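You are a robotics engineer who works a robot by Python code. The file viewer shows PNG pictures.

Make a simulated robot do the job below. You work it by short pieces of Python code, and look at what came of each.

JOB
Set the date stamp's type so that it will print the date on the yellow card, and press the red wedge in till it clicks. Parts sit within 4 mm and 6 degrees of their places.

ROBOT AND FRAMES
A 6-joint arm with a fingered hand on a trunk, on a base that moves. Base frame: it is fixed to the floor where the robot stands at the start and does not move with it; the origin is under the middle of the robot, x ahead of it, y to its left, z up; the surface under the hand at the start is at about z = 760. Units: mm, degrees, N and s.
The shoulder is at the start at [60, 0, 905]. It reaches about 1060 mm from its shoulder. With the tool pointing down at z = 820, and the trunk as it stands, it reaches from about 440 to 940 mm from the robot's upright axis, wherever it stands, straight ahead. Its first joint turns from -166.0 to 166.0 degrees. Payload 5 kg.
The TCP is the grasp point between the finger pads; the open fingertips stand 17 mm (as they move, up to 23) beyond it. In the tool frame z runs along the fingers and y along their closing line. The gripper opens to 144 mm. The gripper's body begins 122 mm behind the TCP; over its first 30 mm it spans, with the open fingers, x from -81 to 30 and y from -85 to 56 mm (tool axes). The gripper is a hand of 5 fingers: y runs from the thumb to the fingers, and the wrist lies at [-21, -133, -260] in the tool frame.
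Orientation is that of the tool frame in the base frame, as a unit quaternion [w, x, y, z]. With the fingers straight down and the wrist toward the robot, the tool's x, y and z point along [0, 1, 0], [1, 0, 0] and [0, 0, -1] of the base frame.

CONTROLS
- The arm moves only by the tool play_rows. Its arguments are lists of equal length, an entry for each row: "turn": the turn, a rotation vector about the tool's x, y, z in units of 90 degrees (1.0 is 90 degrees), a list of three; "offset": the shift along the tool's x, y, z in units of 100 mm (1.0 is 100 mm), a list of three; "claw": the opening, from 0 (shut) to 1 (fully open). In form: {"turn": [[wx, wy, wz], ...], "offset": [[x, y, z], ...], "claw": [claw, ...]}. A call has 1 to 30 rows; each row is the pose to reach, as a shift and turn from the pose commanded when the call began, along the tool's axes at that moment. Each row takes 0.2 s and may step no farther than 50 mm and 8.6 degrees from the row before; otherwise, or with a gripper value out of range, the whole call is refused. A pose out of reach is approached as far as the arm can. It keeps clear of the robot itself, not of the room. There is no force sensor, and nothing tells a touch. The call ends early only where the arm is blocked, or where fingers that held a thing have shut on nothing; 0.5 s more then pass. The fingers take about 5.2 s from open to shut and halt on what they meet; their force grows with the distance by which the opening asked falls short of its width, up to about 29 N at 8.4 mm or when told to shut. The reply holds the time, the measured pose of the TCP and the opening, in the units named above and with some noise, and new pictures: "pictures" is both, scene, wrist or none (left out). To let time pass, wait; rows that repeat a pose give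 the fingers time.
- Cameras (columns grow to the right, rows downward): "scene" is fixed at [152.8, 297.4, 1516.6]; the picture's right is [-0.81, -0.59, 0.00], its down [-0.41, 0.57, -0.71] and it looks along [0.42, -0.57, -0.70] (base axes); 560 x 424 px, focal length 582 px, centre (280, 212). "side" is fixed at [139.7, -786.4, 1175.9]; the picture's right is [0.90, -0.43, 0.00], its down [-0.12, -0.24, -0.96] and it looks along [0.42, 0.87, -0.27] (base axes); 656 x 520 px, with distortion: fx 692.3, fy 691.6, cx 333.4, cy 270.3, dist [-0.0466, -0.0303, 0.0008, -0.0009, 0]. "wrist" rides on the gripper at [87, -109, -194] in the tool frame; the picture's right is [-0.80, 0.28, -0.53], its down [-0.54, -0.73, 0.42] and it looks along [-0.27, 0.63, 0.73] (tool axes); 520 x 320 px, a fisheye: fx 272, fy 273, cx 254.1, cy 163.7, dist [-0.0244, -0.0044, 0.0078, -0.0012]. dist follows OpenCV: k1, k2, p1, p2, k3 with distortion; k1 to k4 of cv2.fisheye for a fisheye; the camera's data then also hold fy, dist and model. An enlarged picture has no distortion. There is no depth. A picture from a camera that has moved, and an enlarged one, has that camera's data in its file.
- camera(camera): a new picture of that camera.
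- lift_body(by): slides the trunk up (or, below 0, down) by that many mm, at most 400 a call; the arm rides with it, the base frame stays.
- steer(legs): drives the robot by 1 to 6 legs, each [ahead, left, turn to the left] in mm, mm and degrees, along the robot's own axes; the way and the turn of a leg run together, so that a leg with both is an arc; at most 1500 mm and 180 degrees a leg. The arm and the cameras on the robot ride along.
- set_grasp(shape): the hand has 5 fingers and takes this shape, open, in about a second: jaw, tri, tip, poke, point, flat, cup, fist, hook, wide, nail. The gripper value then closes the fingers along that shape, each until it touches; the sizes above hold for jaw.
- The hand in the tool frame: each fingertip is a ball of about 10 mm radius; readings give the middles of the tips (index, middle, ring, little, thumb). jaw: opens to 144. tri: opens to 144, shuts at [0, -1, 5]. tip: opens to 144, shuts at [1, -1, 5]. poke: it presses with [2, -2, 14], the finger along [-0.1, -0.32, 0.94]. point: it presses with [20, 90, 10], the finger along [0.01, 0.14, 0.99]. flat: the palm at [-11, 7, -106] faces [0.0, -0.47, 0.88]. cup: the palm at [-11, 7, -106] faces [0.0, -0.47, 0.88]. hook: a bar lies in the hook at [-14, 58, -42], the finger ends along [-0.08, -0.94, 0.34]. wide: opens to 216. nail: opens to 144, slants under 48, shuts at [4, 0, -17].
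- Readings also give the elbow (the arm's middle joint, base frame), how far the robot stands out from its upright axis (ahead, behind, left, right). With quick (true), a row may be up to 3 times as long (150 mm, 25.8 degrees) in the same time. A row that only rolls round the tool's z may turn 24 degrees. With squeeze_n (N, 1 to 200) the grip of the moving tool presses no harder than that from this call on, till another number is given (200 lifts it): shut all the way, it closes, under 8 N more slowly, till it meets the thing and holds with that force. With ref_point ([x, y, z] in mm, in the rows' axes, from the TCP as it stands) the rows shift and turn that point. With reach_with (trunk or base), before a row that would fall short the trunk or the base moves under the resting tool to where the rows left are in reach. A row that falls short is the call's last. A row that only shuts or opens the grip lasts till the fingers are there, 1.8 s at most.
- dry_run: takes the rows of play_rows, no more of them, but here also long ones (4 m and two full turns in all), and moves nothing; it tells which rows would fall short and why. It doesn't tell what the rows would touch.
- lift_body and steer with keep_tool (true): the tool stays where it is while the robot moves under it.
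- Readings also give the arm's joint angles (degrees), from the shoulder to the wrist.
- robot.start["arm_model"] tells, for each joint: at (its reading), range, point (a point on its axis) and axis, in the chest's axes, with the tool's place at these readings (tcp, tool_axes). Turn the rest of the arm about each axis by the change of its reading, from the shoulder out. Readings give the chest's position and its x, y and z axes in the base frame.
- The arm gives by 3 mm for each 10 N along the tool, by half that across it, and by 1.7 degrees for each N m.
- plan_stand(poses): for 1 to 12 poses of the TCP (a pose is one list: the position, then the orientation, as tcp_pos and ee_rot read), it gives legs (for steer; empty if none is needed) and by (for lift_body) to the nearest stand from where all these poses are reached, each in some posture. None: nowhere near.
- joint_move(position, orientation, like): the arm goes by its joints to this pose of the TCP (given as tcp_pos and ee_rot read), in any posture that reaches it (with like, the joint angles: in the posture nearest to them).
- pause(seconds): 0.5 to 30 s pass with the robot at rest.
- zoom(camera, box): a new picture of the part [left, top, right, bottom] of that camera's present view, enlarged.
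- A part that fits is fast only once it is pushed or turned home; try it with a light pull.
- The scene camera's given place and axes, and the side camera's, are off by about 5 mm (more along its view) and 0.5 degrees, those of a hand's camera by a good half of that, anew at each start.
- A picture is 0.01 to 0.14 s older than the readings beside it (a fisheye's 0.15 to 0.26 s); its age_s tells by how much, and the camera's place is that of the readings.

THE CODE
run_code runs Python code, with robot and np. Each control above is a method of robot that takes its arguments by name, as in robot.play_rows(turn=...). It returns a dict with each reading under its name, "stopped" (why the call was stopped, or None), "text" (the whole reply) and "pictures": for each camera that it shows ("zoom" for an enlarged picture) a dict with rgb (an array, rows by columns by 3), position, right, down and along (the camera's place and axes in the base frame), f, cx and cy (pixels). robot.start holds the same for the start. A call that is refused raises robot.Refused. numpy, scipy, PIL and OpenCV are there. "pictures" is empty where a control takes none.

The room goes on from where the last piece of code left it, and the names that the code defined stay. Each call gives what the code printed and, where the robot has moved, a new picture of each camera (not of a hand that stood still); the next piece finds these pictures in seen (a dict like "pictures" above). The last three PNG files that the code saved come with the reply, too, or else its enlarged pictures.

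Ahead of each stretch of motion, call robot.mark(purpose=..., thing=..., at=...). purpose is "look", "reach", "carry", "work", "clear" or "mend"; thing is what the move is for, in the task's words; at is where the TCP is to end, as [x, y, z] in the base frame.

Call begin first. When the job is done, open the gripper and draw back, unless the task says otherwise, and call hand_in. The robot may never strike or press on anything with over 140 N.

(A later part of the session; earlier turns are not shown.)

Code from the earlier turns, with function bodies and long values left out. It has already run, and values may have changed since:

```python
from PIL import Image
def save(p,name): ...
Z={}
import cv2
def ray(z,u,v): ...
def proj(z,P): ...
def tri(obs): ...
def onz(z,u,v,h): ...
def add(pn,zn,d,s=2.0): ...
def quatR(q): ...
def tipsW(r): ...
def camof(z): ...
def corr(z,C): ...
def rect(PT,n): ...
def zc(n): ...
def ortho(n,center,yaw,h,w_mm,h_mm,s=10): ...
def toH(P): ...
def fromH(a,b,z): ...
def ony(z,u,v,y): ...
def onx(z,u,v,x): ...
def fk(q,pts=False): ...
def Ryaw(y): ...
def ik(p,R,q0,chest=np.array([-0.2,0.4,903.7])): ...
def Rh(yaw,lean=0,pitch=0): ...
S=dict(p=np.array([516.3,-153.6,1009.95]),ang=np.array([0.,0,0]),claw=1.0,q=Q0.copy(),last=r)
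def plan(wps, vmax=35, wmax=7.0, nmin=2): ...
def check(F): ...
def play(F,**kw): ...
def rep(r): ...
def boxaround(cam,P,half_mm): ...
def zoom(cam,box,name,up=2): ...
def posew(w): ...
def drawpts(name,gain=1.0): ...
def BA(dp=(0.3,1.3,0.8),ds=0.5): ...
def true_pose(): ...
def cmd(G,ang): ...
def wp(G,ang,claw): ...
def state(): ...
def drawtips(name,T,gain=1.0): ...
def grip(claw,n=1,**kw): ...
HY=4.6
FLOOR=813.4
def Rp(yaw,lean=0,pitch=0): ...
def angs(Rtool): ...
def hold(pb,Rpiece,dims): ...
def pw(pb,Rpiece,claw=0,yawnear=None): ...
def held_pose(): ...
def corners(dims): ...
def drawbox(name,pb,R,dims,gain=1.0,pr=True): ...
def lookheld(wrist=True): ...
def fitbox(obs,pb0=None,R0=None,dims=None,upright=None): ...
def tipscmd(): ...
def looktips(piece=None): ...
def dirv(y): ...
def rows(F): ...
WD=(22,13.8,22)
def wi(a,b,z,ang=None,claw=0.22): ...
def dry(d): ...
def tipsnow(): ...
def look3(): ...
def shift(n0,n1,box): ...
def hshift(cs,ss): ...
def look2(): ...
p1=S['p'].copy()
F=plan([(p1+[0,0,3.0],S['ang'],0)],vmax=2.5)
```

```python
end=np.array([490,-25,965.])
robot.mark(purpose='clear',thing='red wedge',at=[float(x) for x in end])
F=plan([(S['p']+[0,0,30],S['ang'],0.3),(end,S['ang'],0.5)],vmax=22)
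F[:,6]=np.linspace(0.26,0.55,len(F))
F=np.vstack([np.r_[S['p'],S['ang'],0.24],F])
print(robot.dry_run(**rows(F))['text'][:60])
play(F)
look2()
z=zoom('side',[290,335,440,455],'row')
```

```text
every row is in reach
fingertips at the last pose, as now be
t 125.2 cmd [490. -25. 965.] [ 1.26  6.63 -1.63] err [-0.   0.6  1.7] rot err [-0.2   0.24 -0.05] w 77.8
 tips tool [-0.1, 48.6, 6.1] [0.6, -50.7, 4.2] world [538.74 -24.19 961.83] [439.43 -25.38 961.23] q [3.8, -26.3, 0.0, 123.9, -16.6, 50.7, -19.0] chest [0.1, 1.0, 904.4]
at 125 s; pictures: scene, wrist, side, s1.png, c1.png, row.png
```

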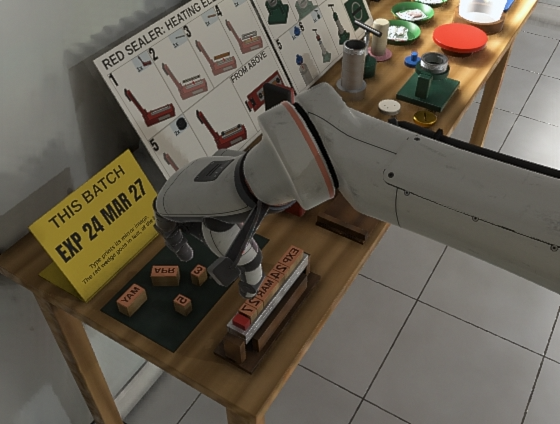

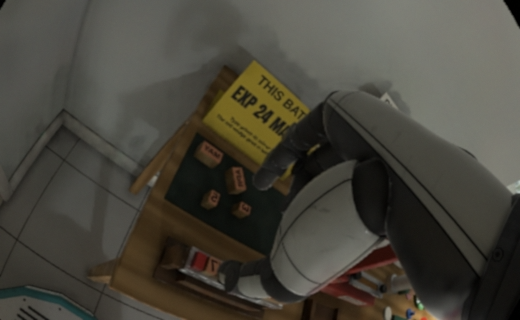

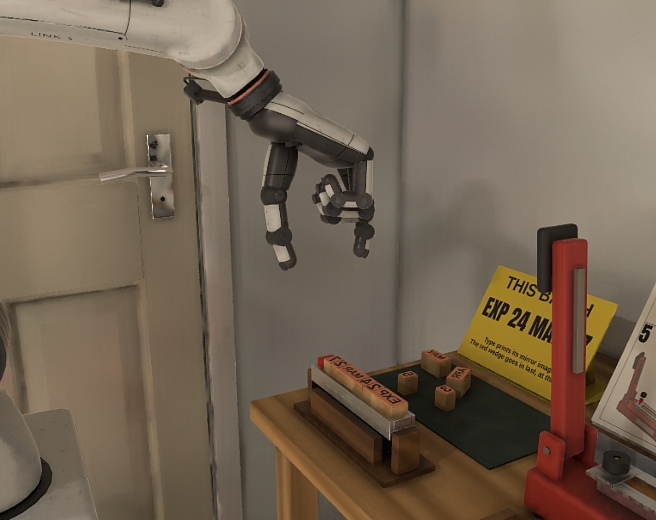

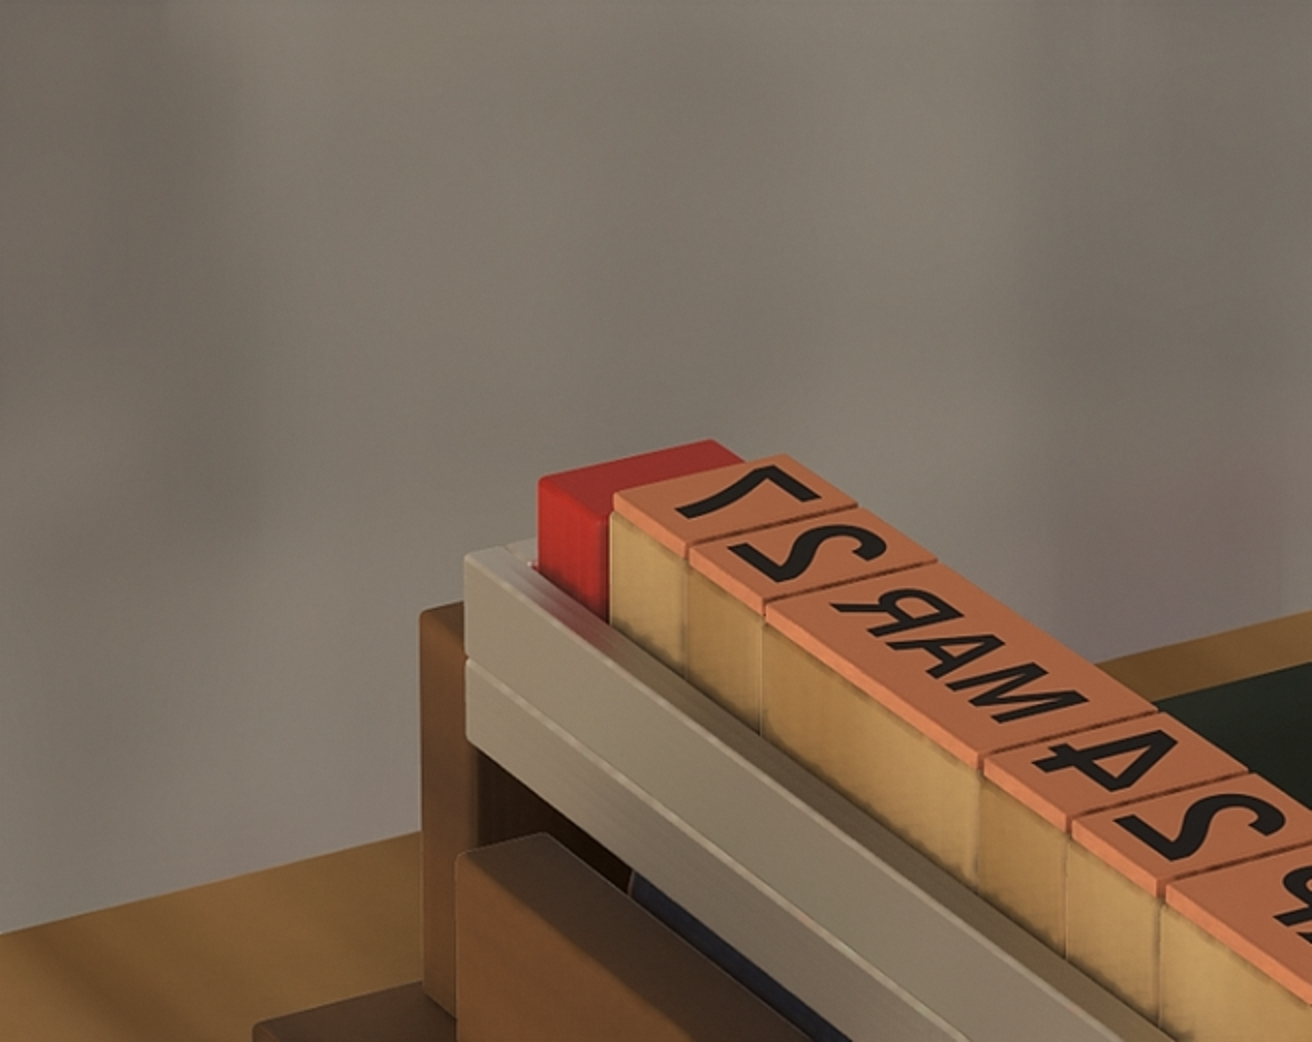

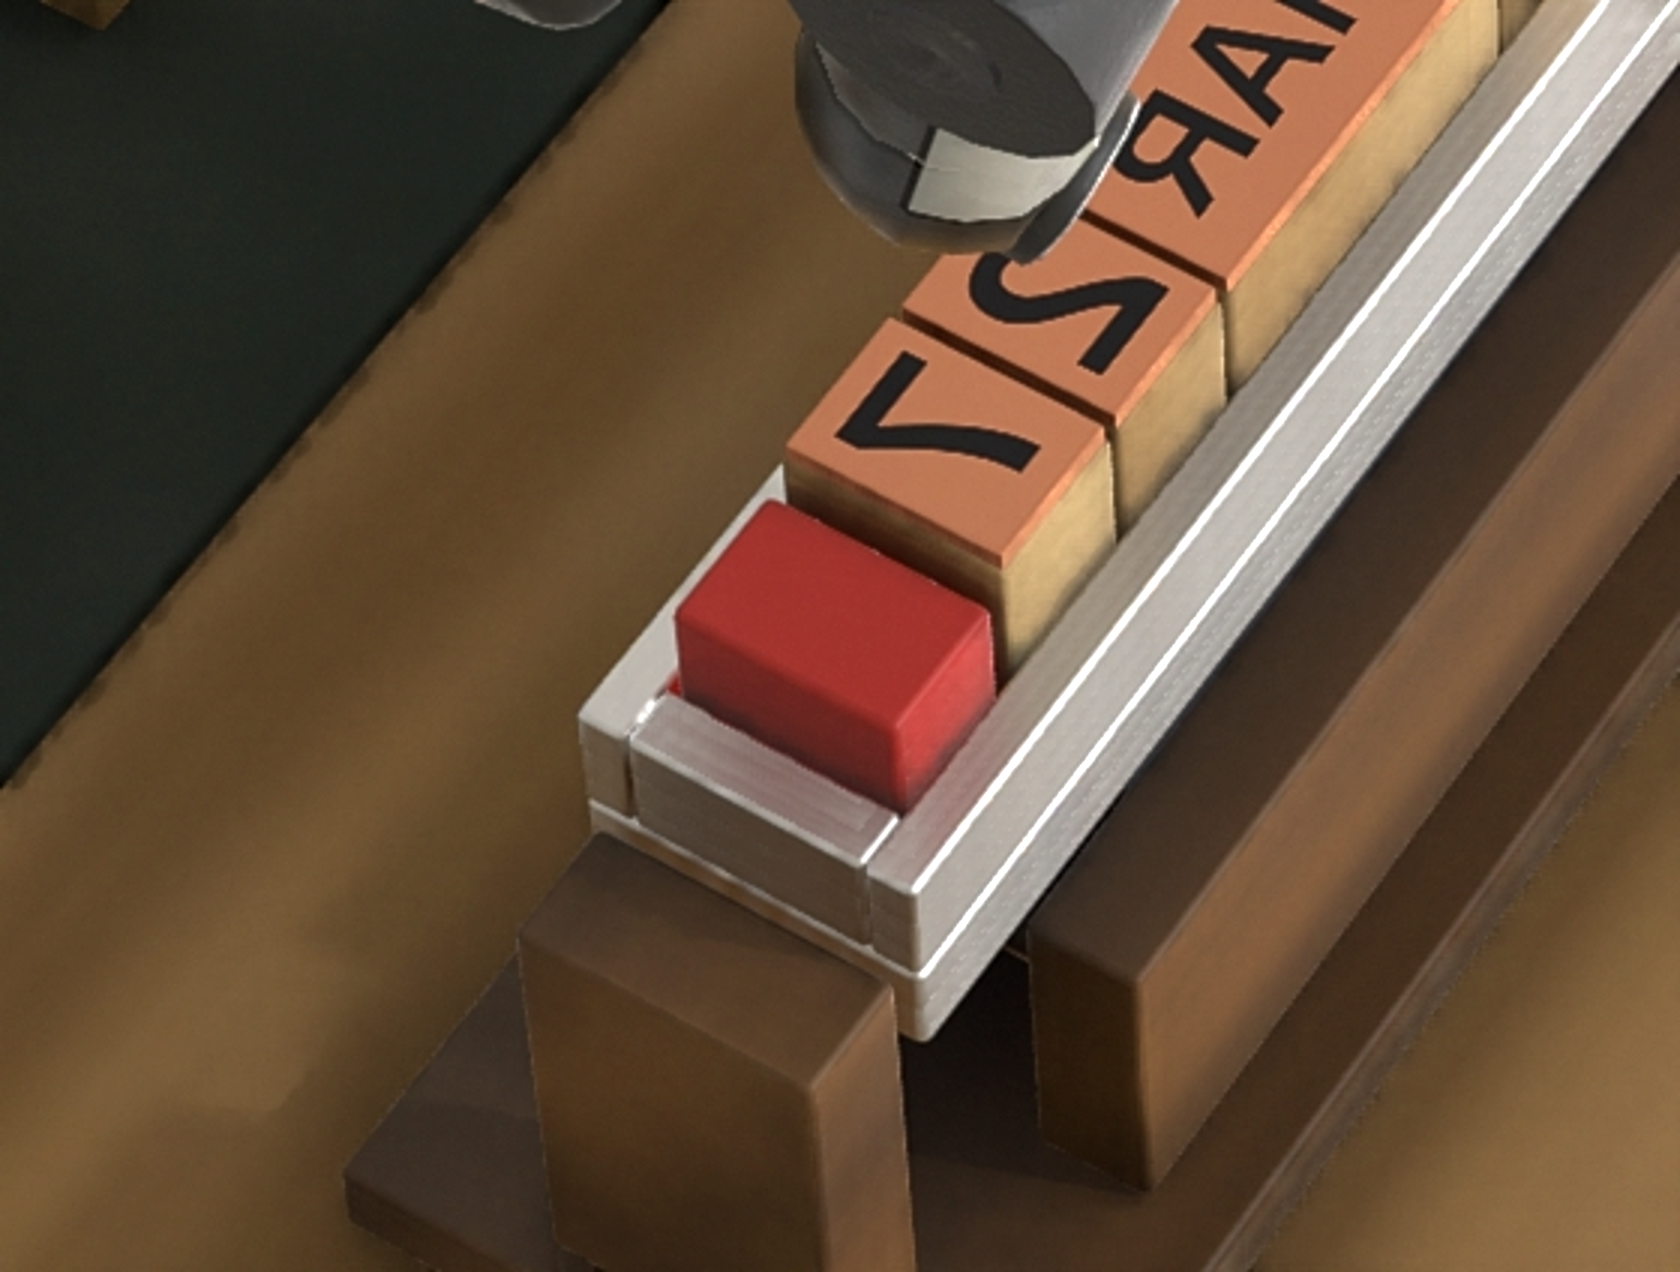

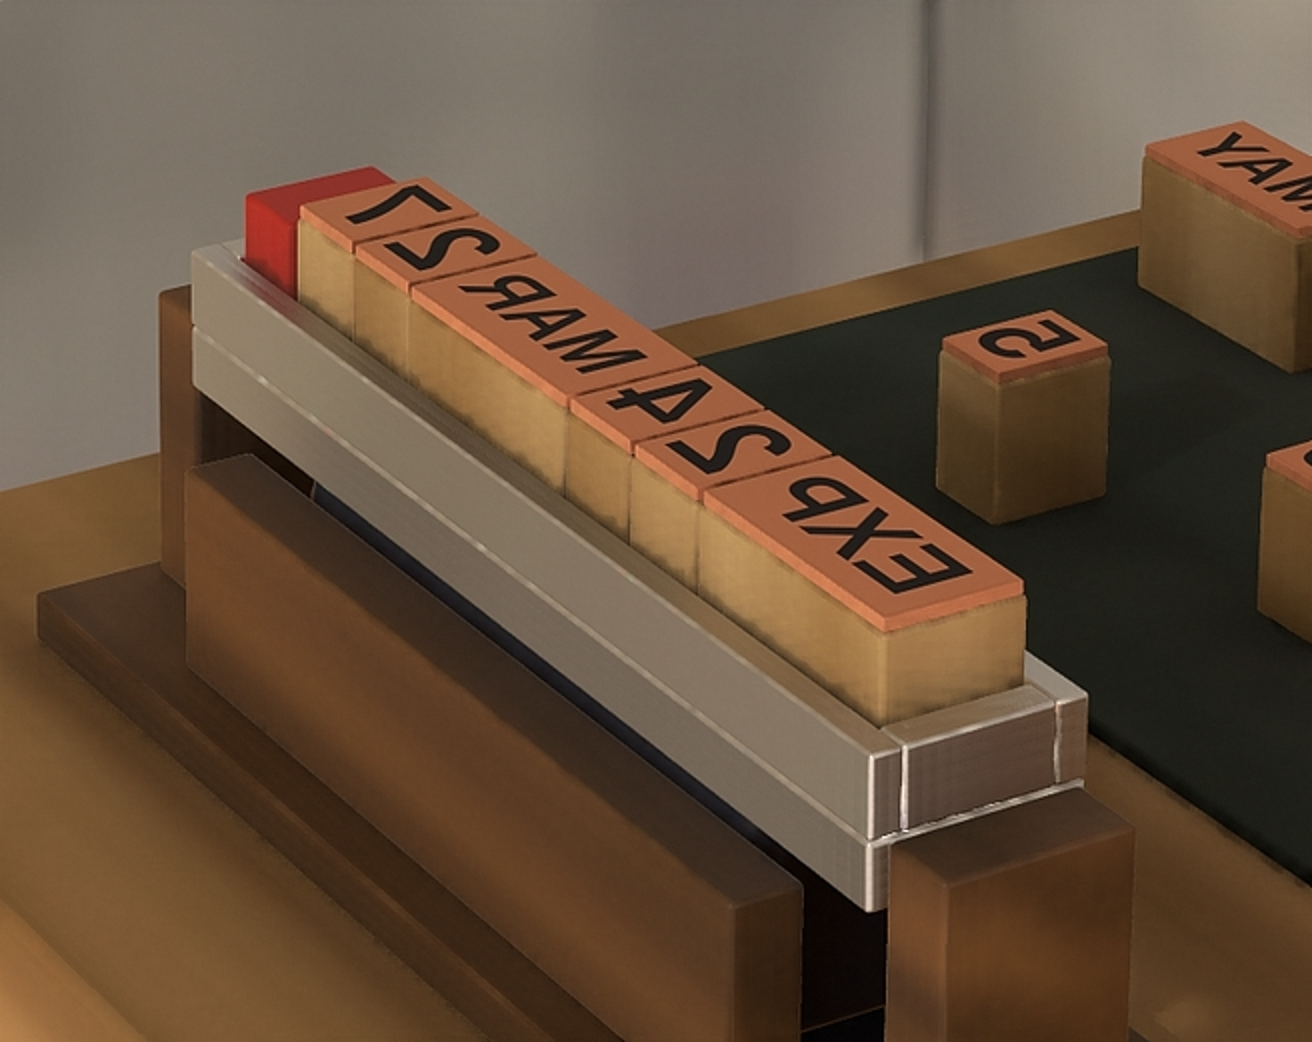

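```python
fitbox(dict(s1={'FL':(711,438),'NL':(538,477),'NR':(599,519)},c1={'FL':(675,615),'FR':(771,499),'NR':(992,613),'NL':(900,729)}),fromH(0,135.7,FLOOR),Rp(HY),WD)
z=zc('row')
aa,bb=np.meshgrid(np.arange(20,-20,-1/7),np.arange(-30,155,1/7),indexing='ij')
o=fromH(0,0,FLOOR+26);ea=fromH(1,0,FLOOR+26)-o;eb=fromH(0,1,FLOOR+26)-o
uv=proj(z,o+aa.reshape(-1,1)*ea+bb.reshape(-1,1)*eb).reshape(*aa.shape,2).astype('float32')
Image.fromarray(cv2.remap(np.asarray(z['rgb']).astype('uint8'),uv[...,0],uv[...,1],cv2.INTER_CUBIC)).save('proof.png')
_=zoom('scene',[10,140,220,305],'card')
```

```text
rms 0.34 max 0.9 pb [480.78 -54.1  813.39] slot [ -0.1  135.76 813.39] rot about a,b,z [0.21 0.5  0.19] wrist off [0. 0. 0.]
 bottom corners [array([ 10.9, 142.7, 813.3]), array([ 10.9, 128.9, 813.3]), array([-11.1, 128.8, 813.5]), array([-11.1, 142.6, 813.5])]
at 125 s; pictures: proof.png, card.png
```

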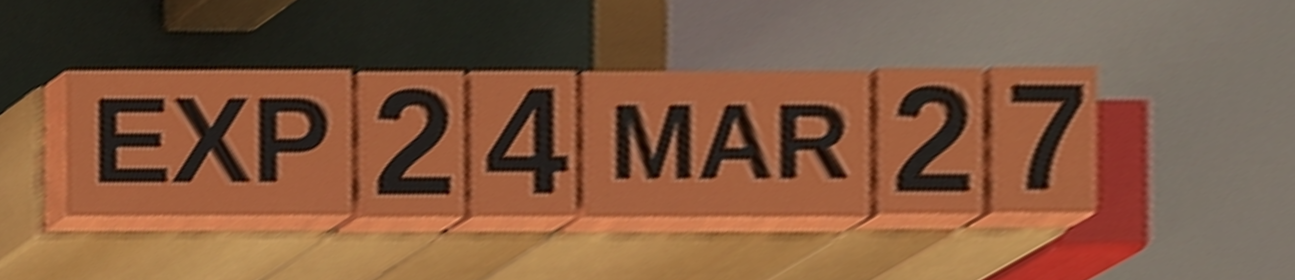

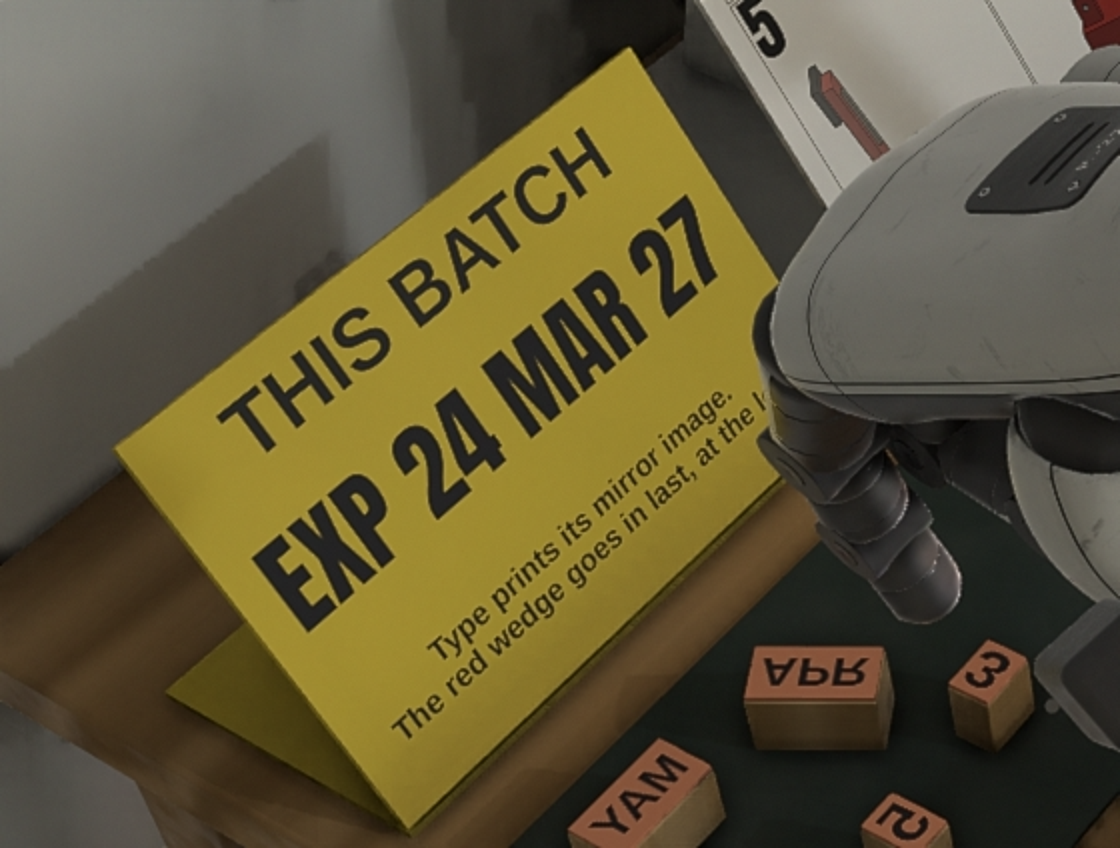

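Request:
hand_in()

```text
Handed in.
```

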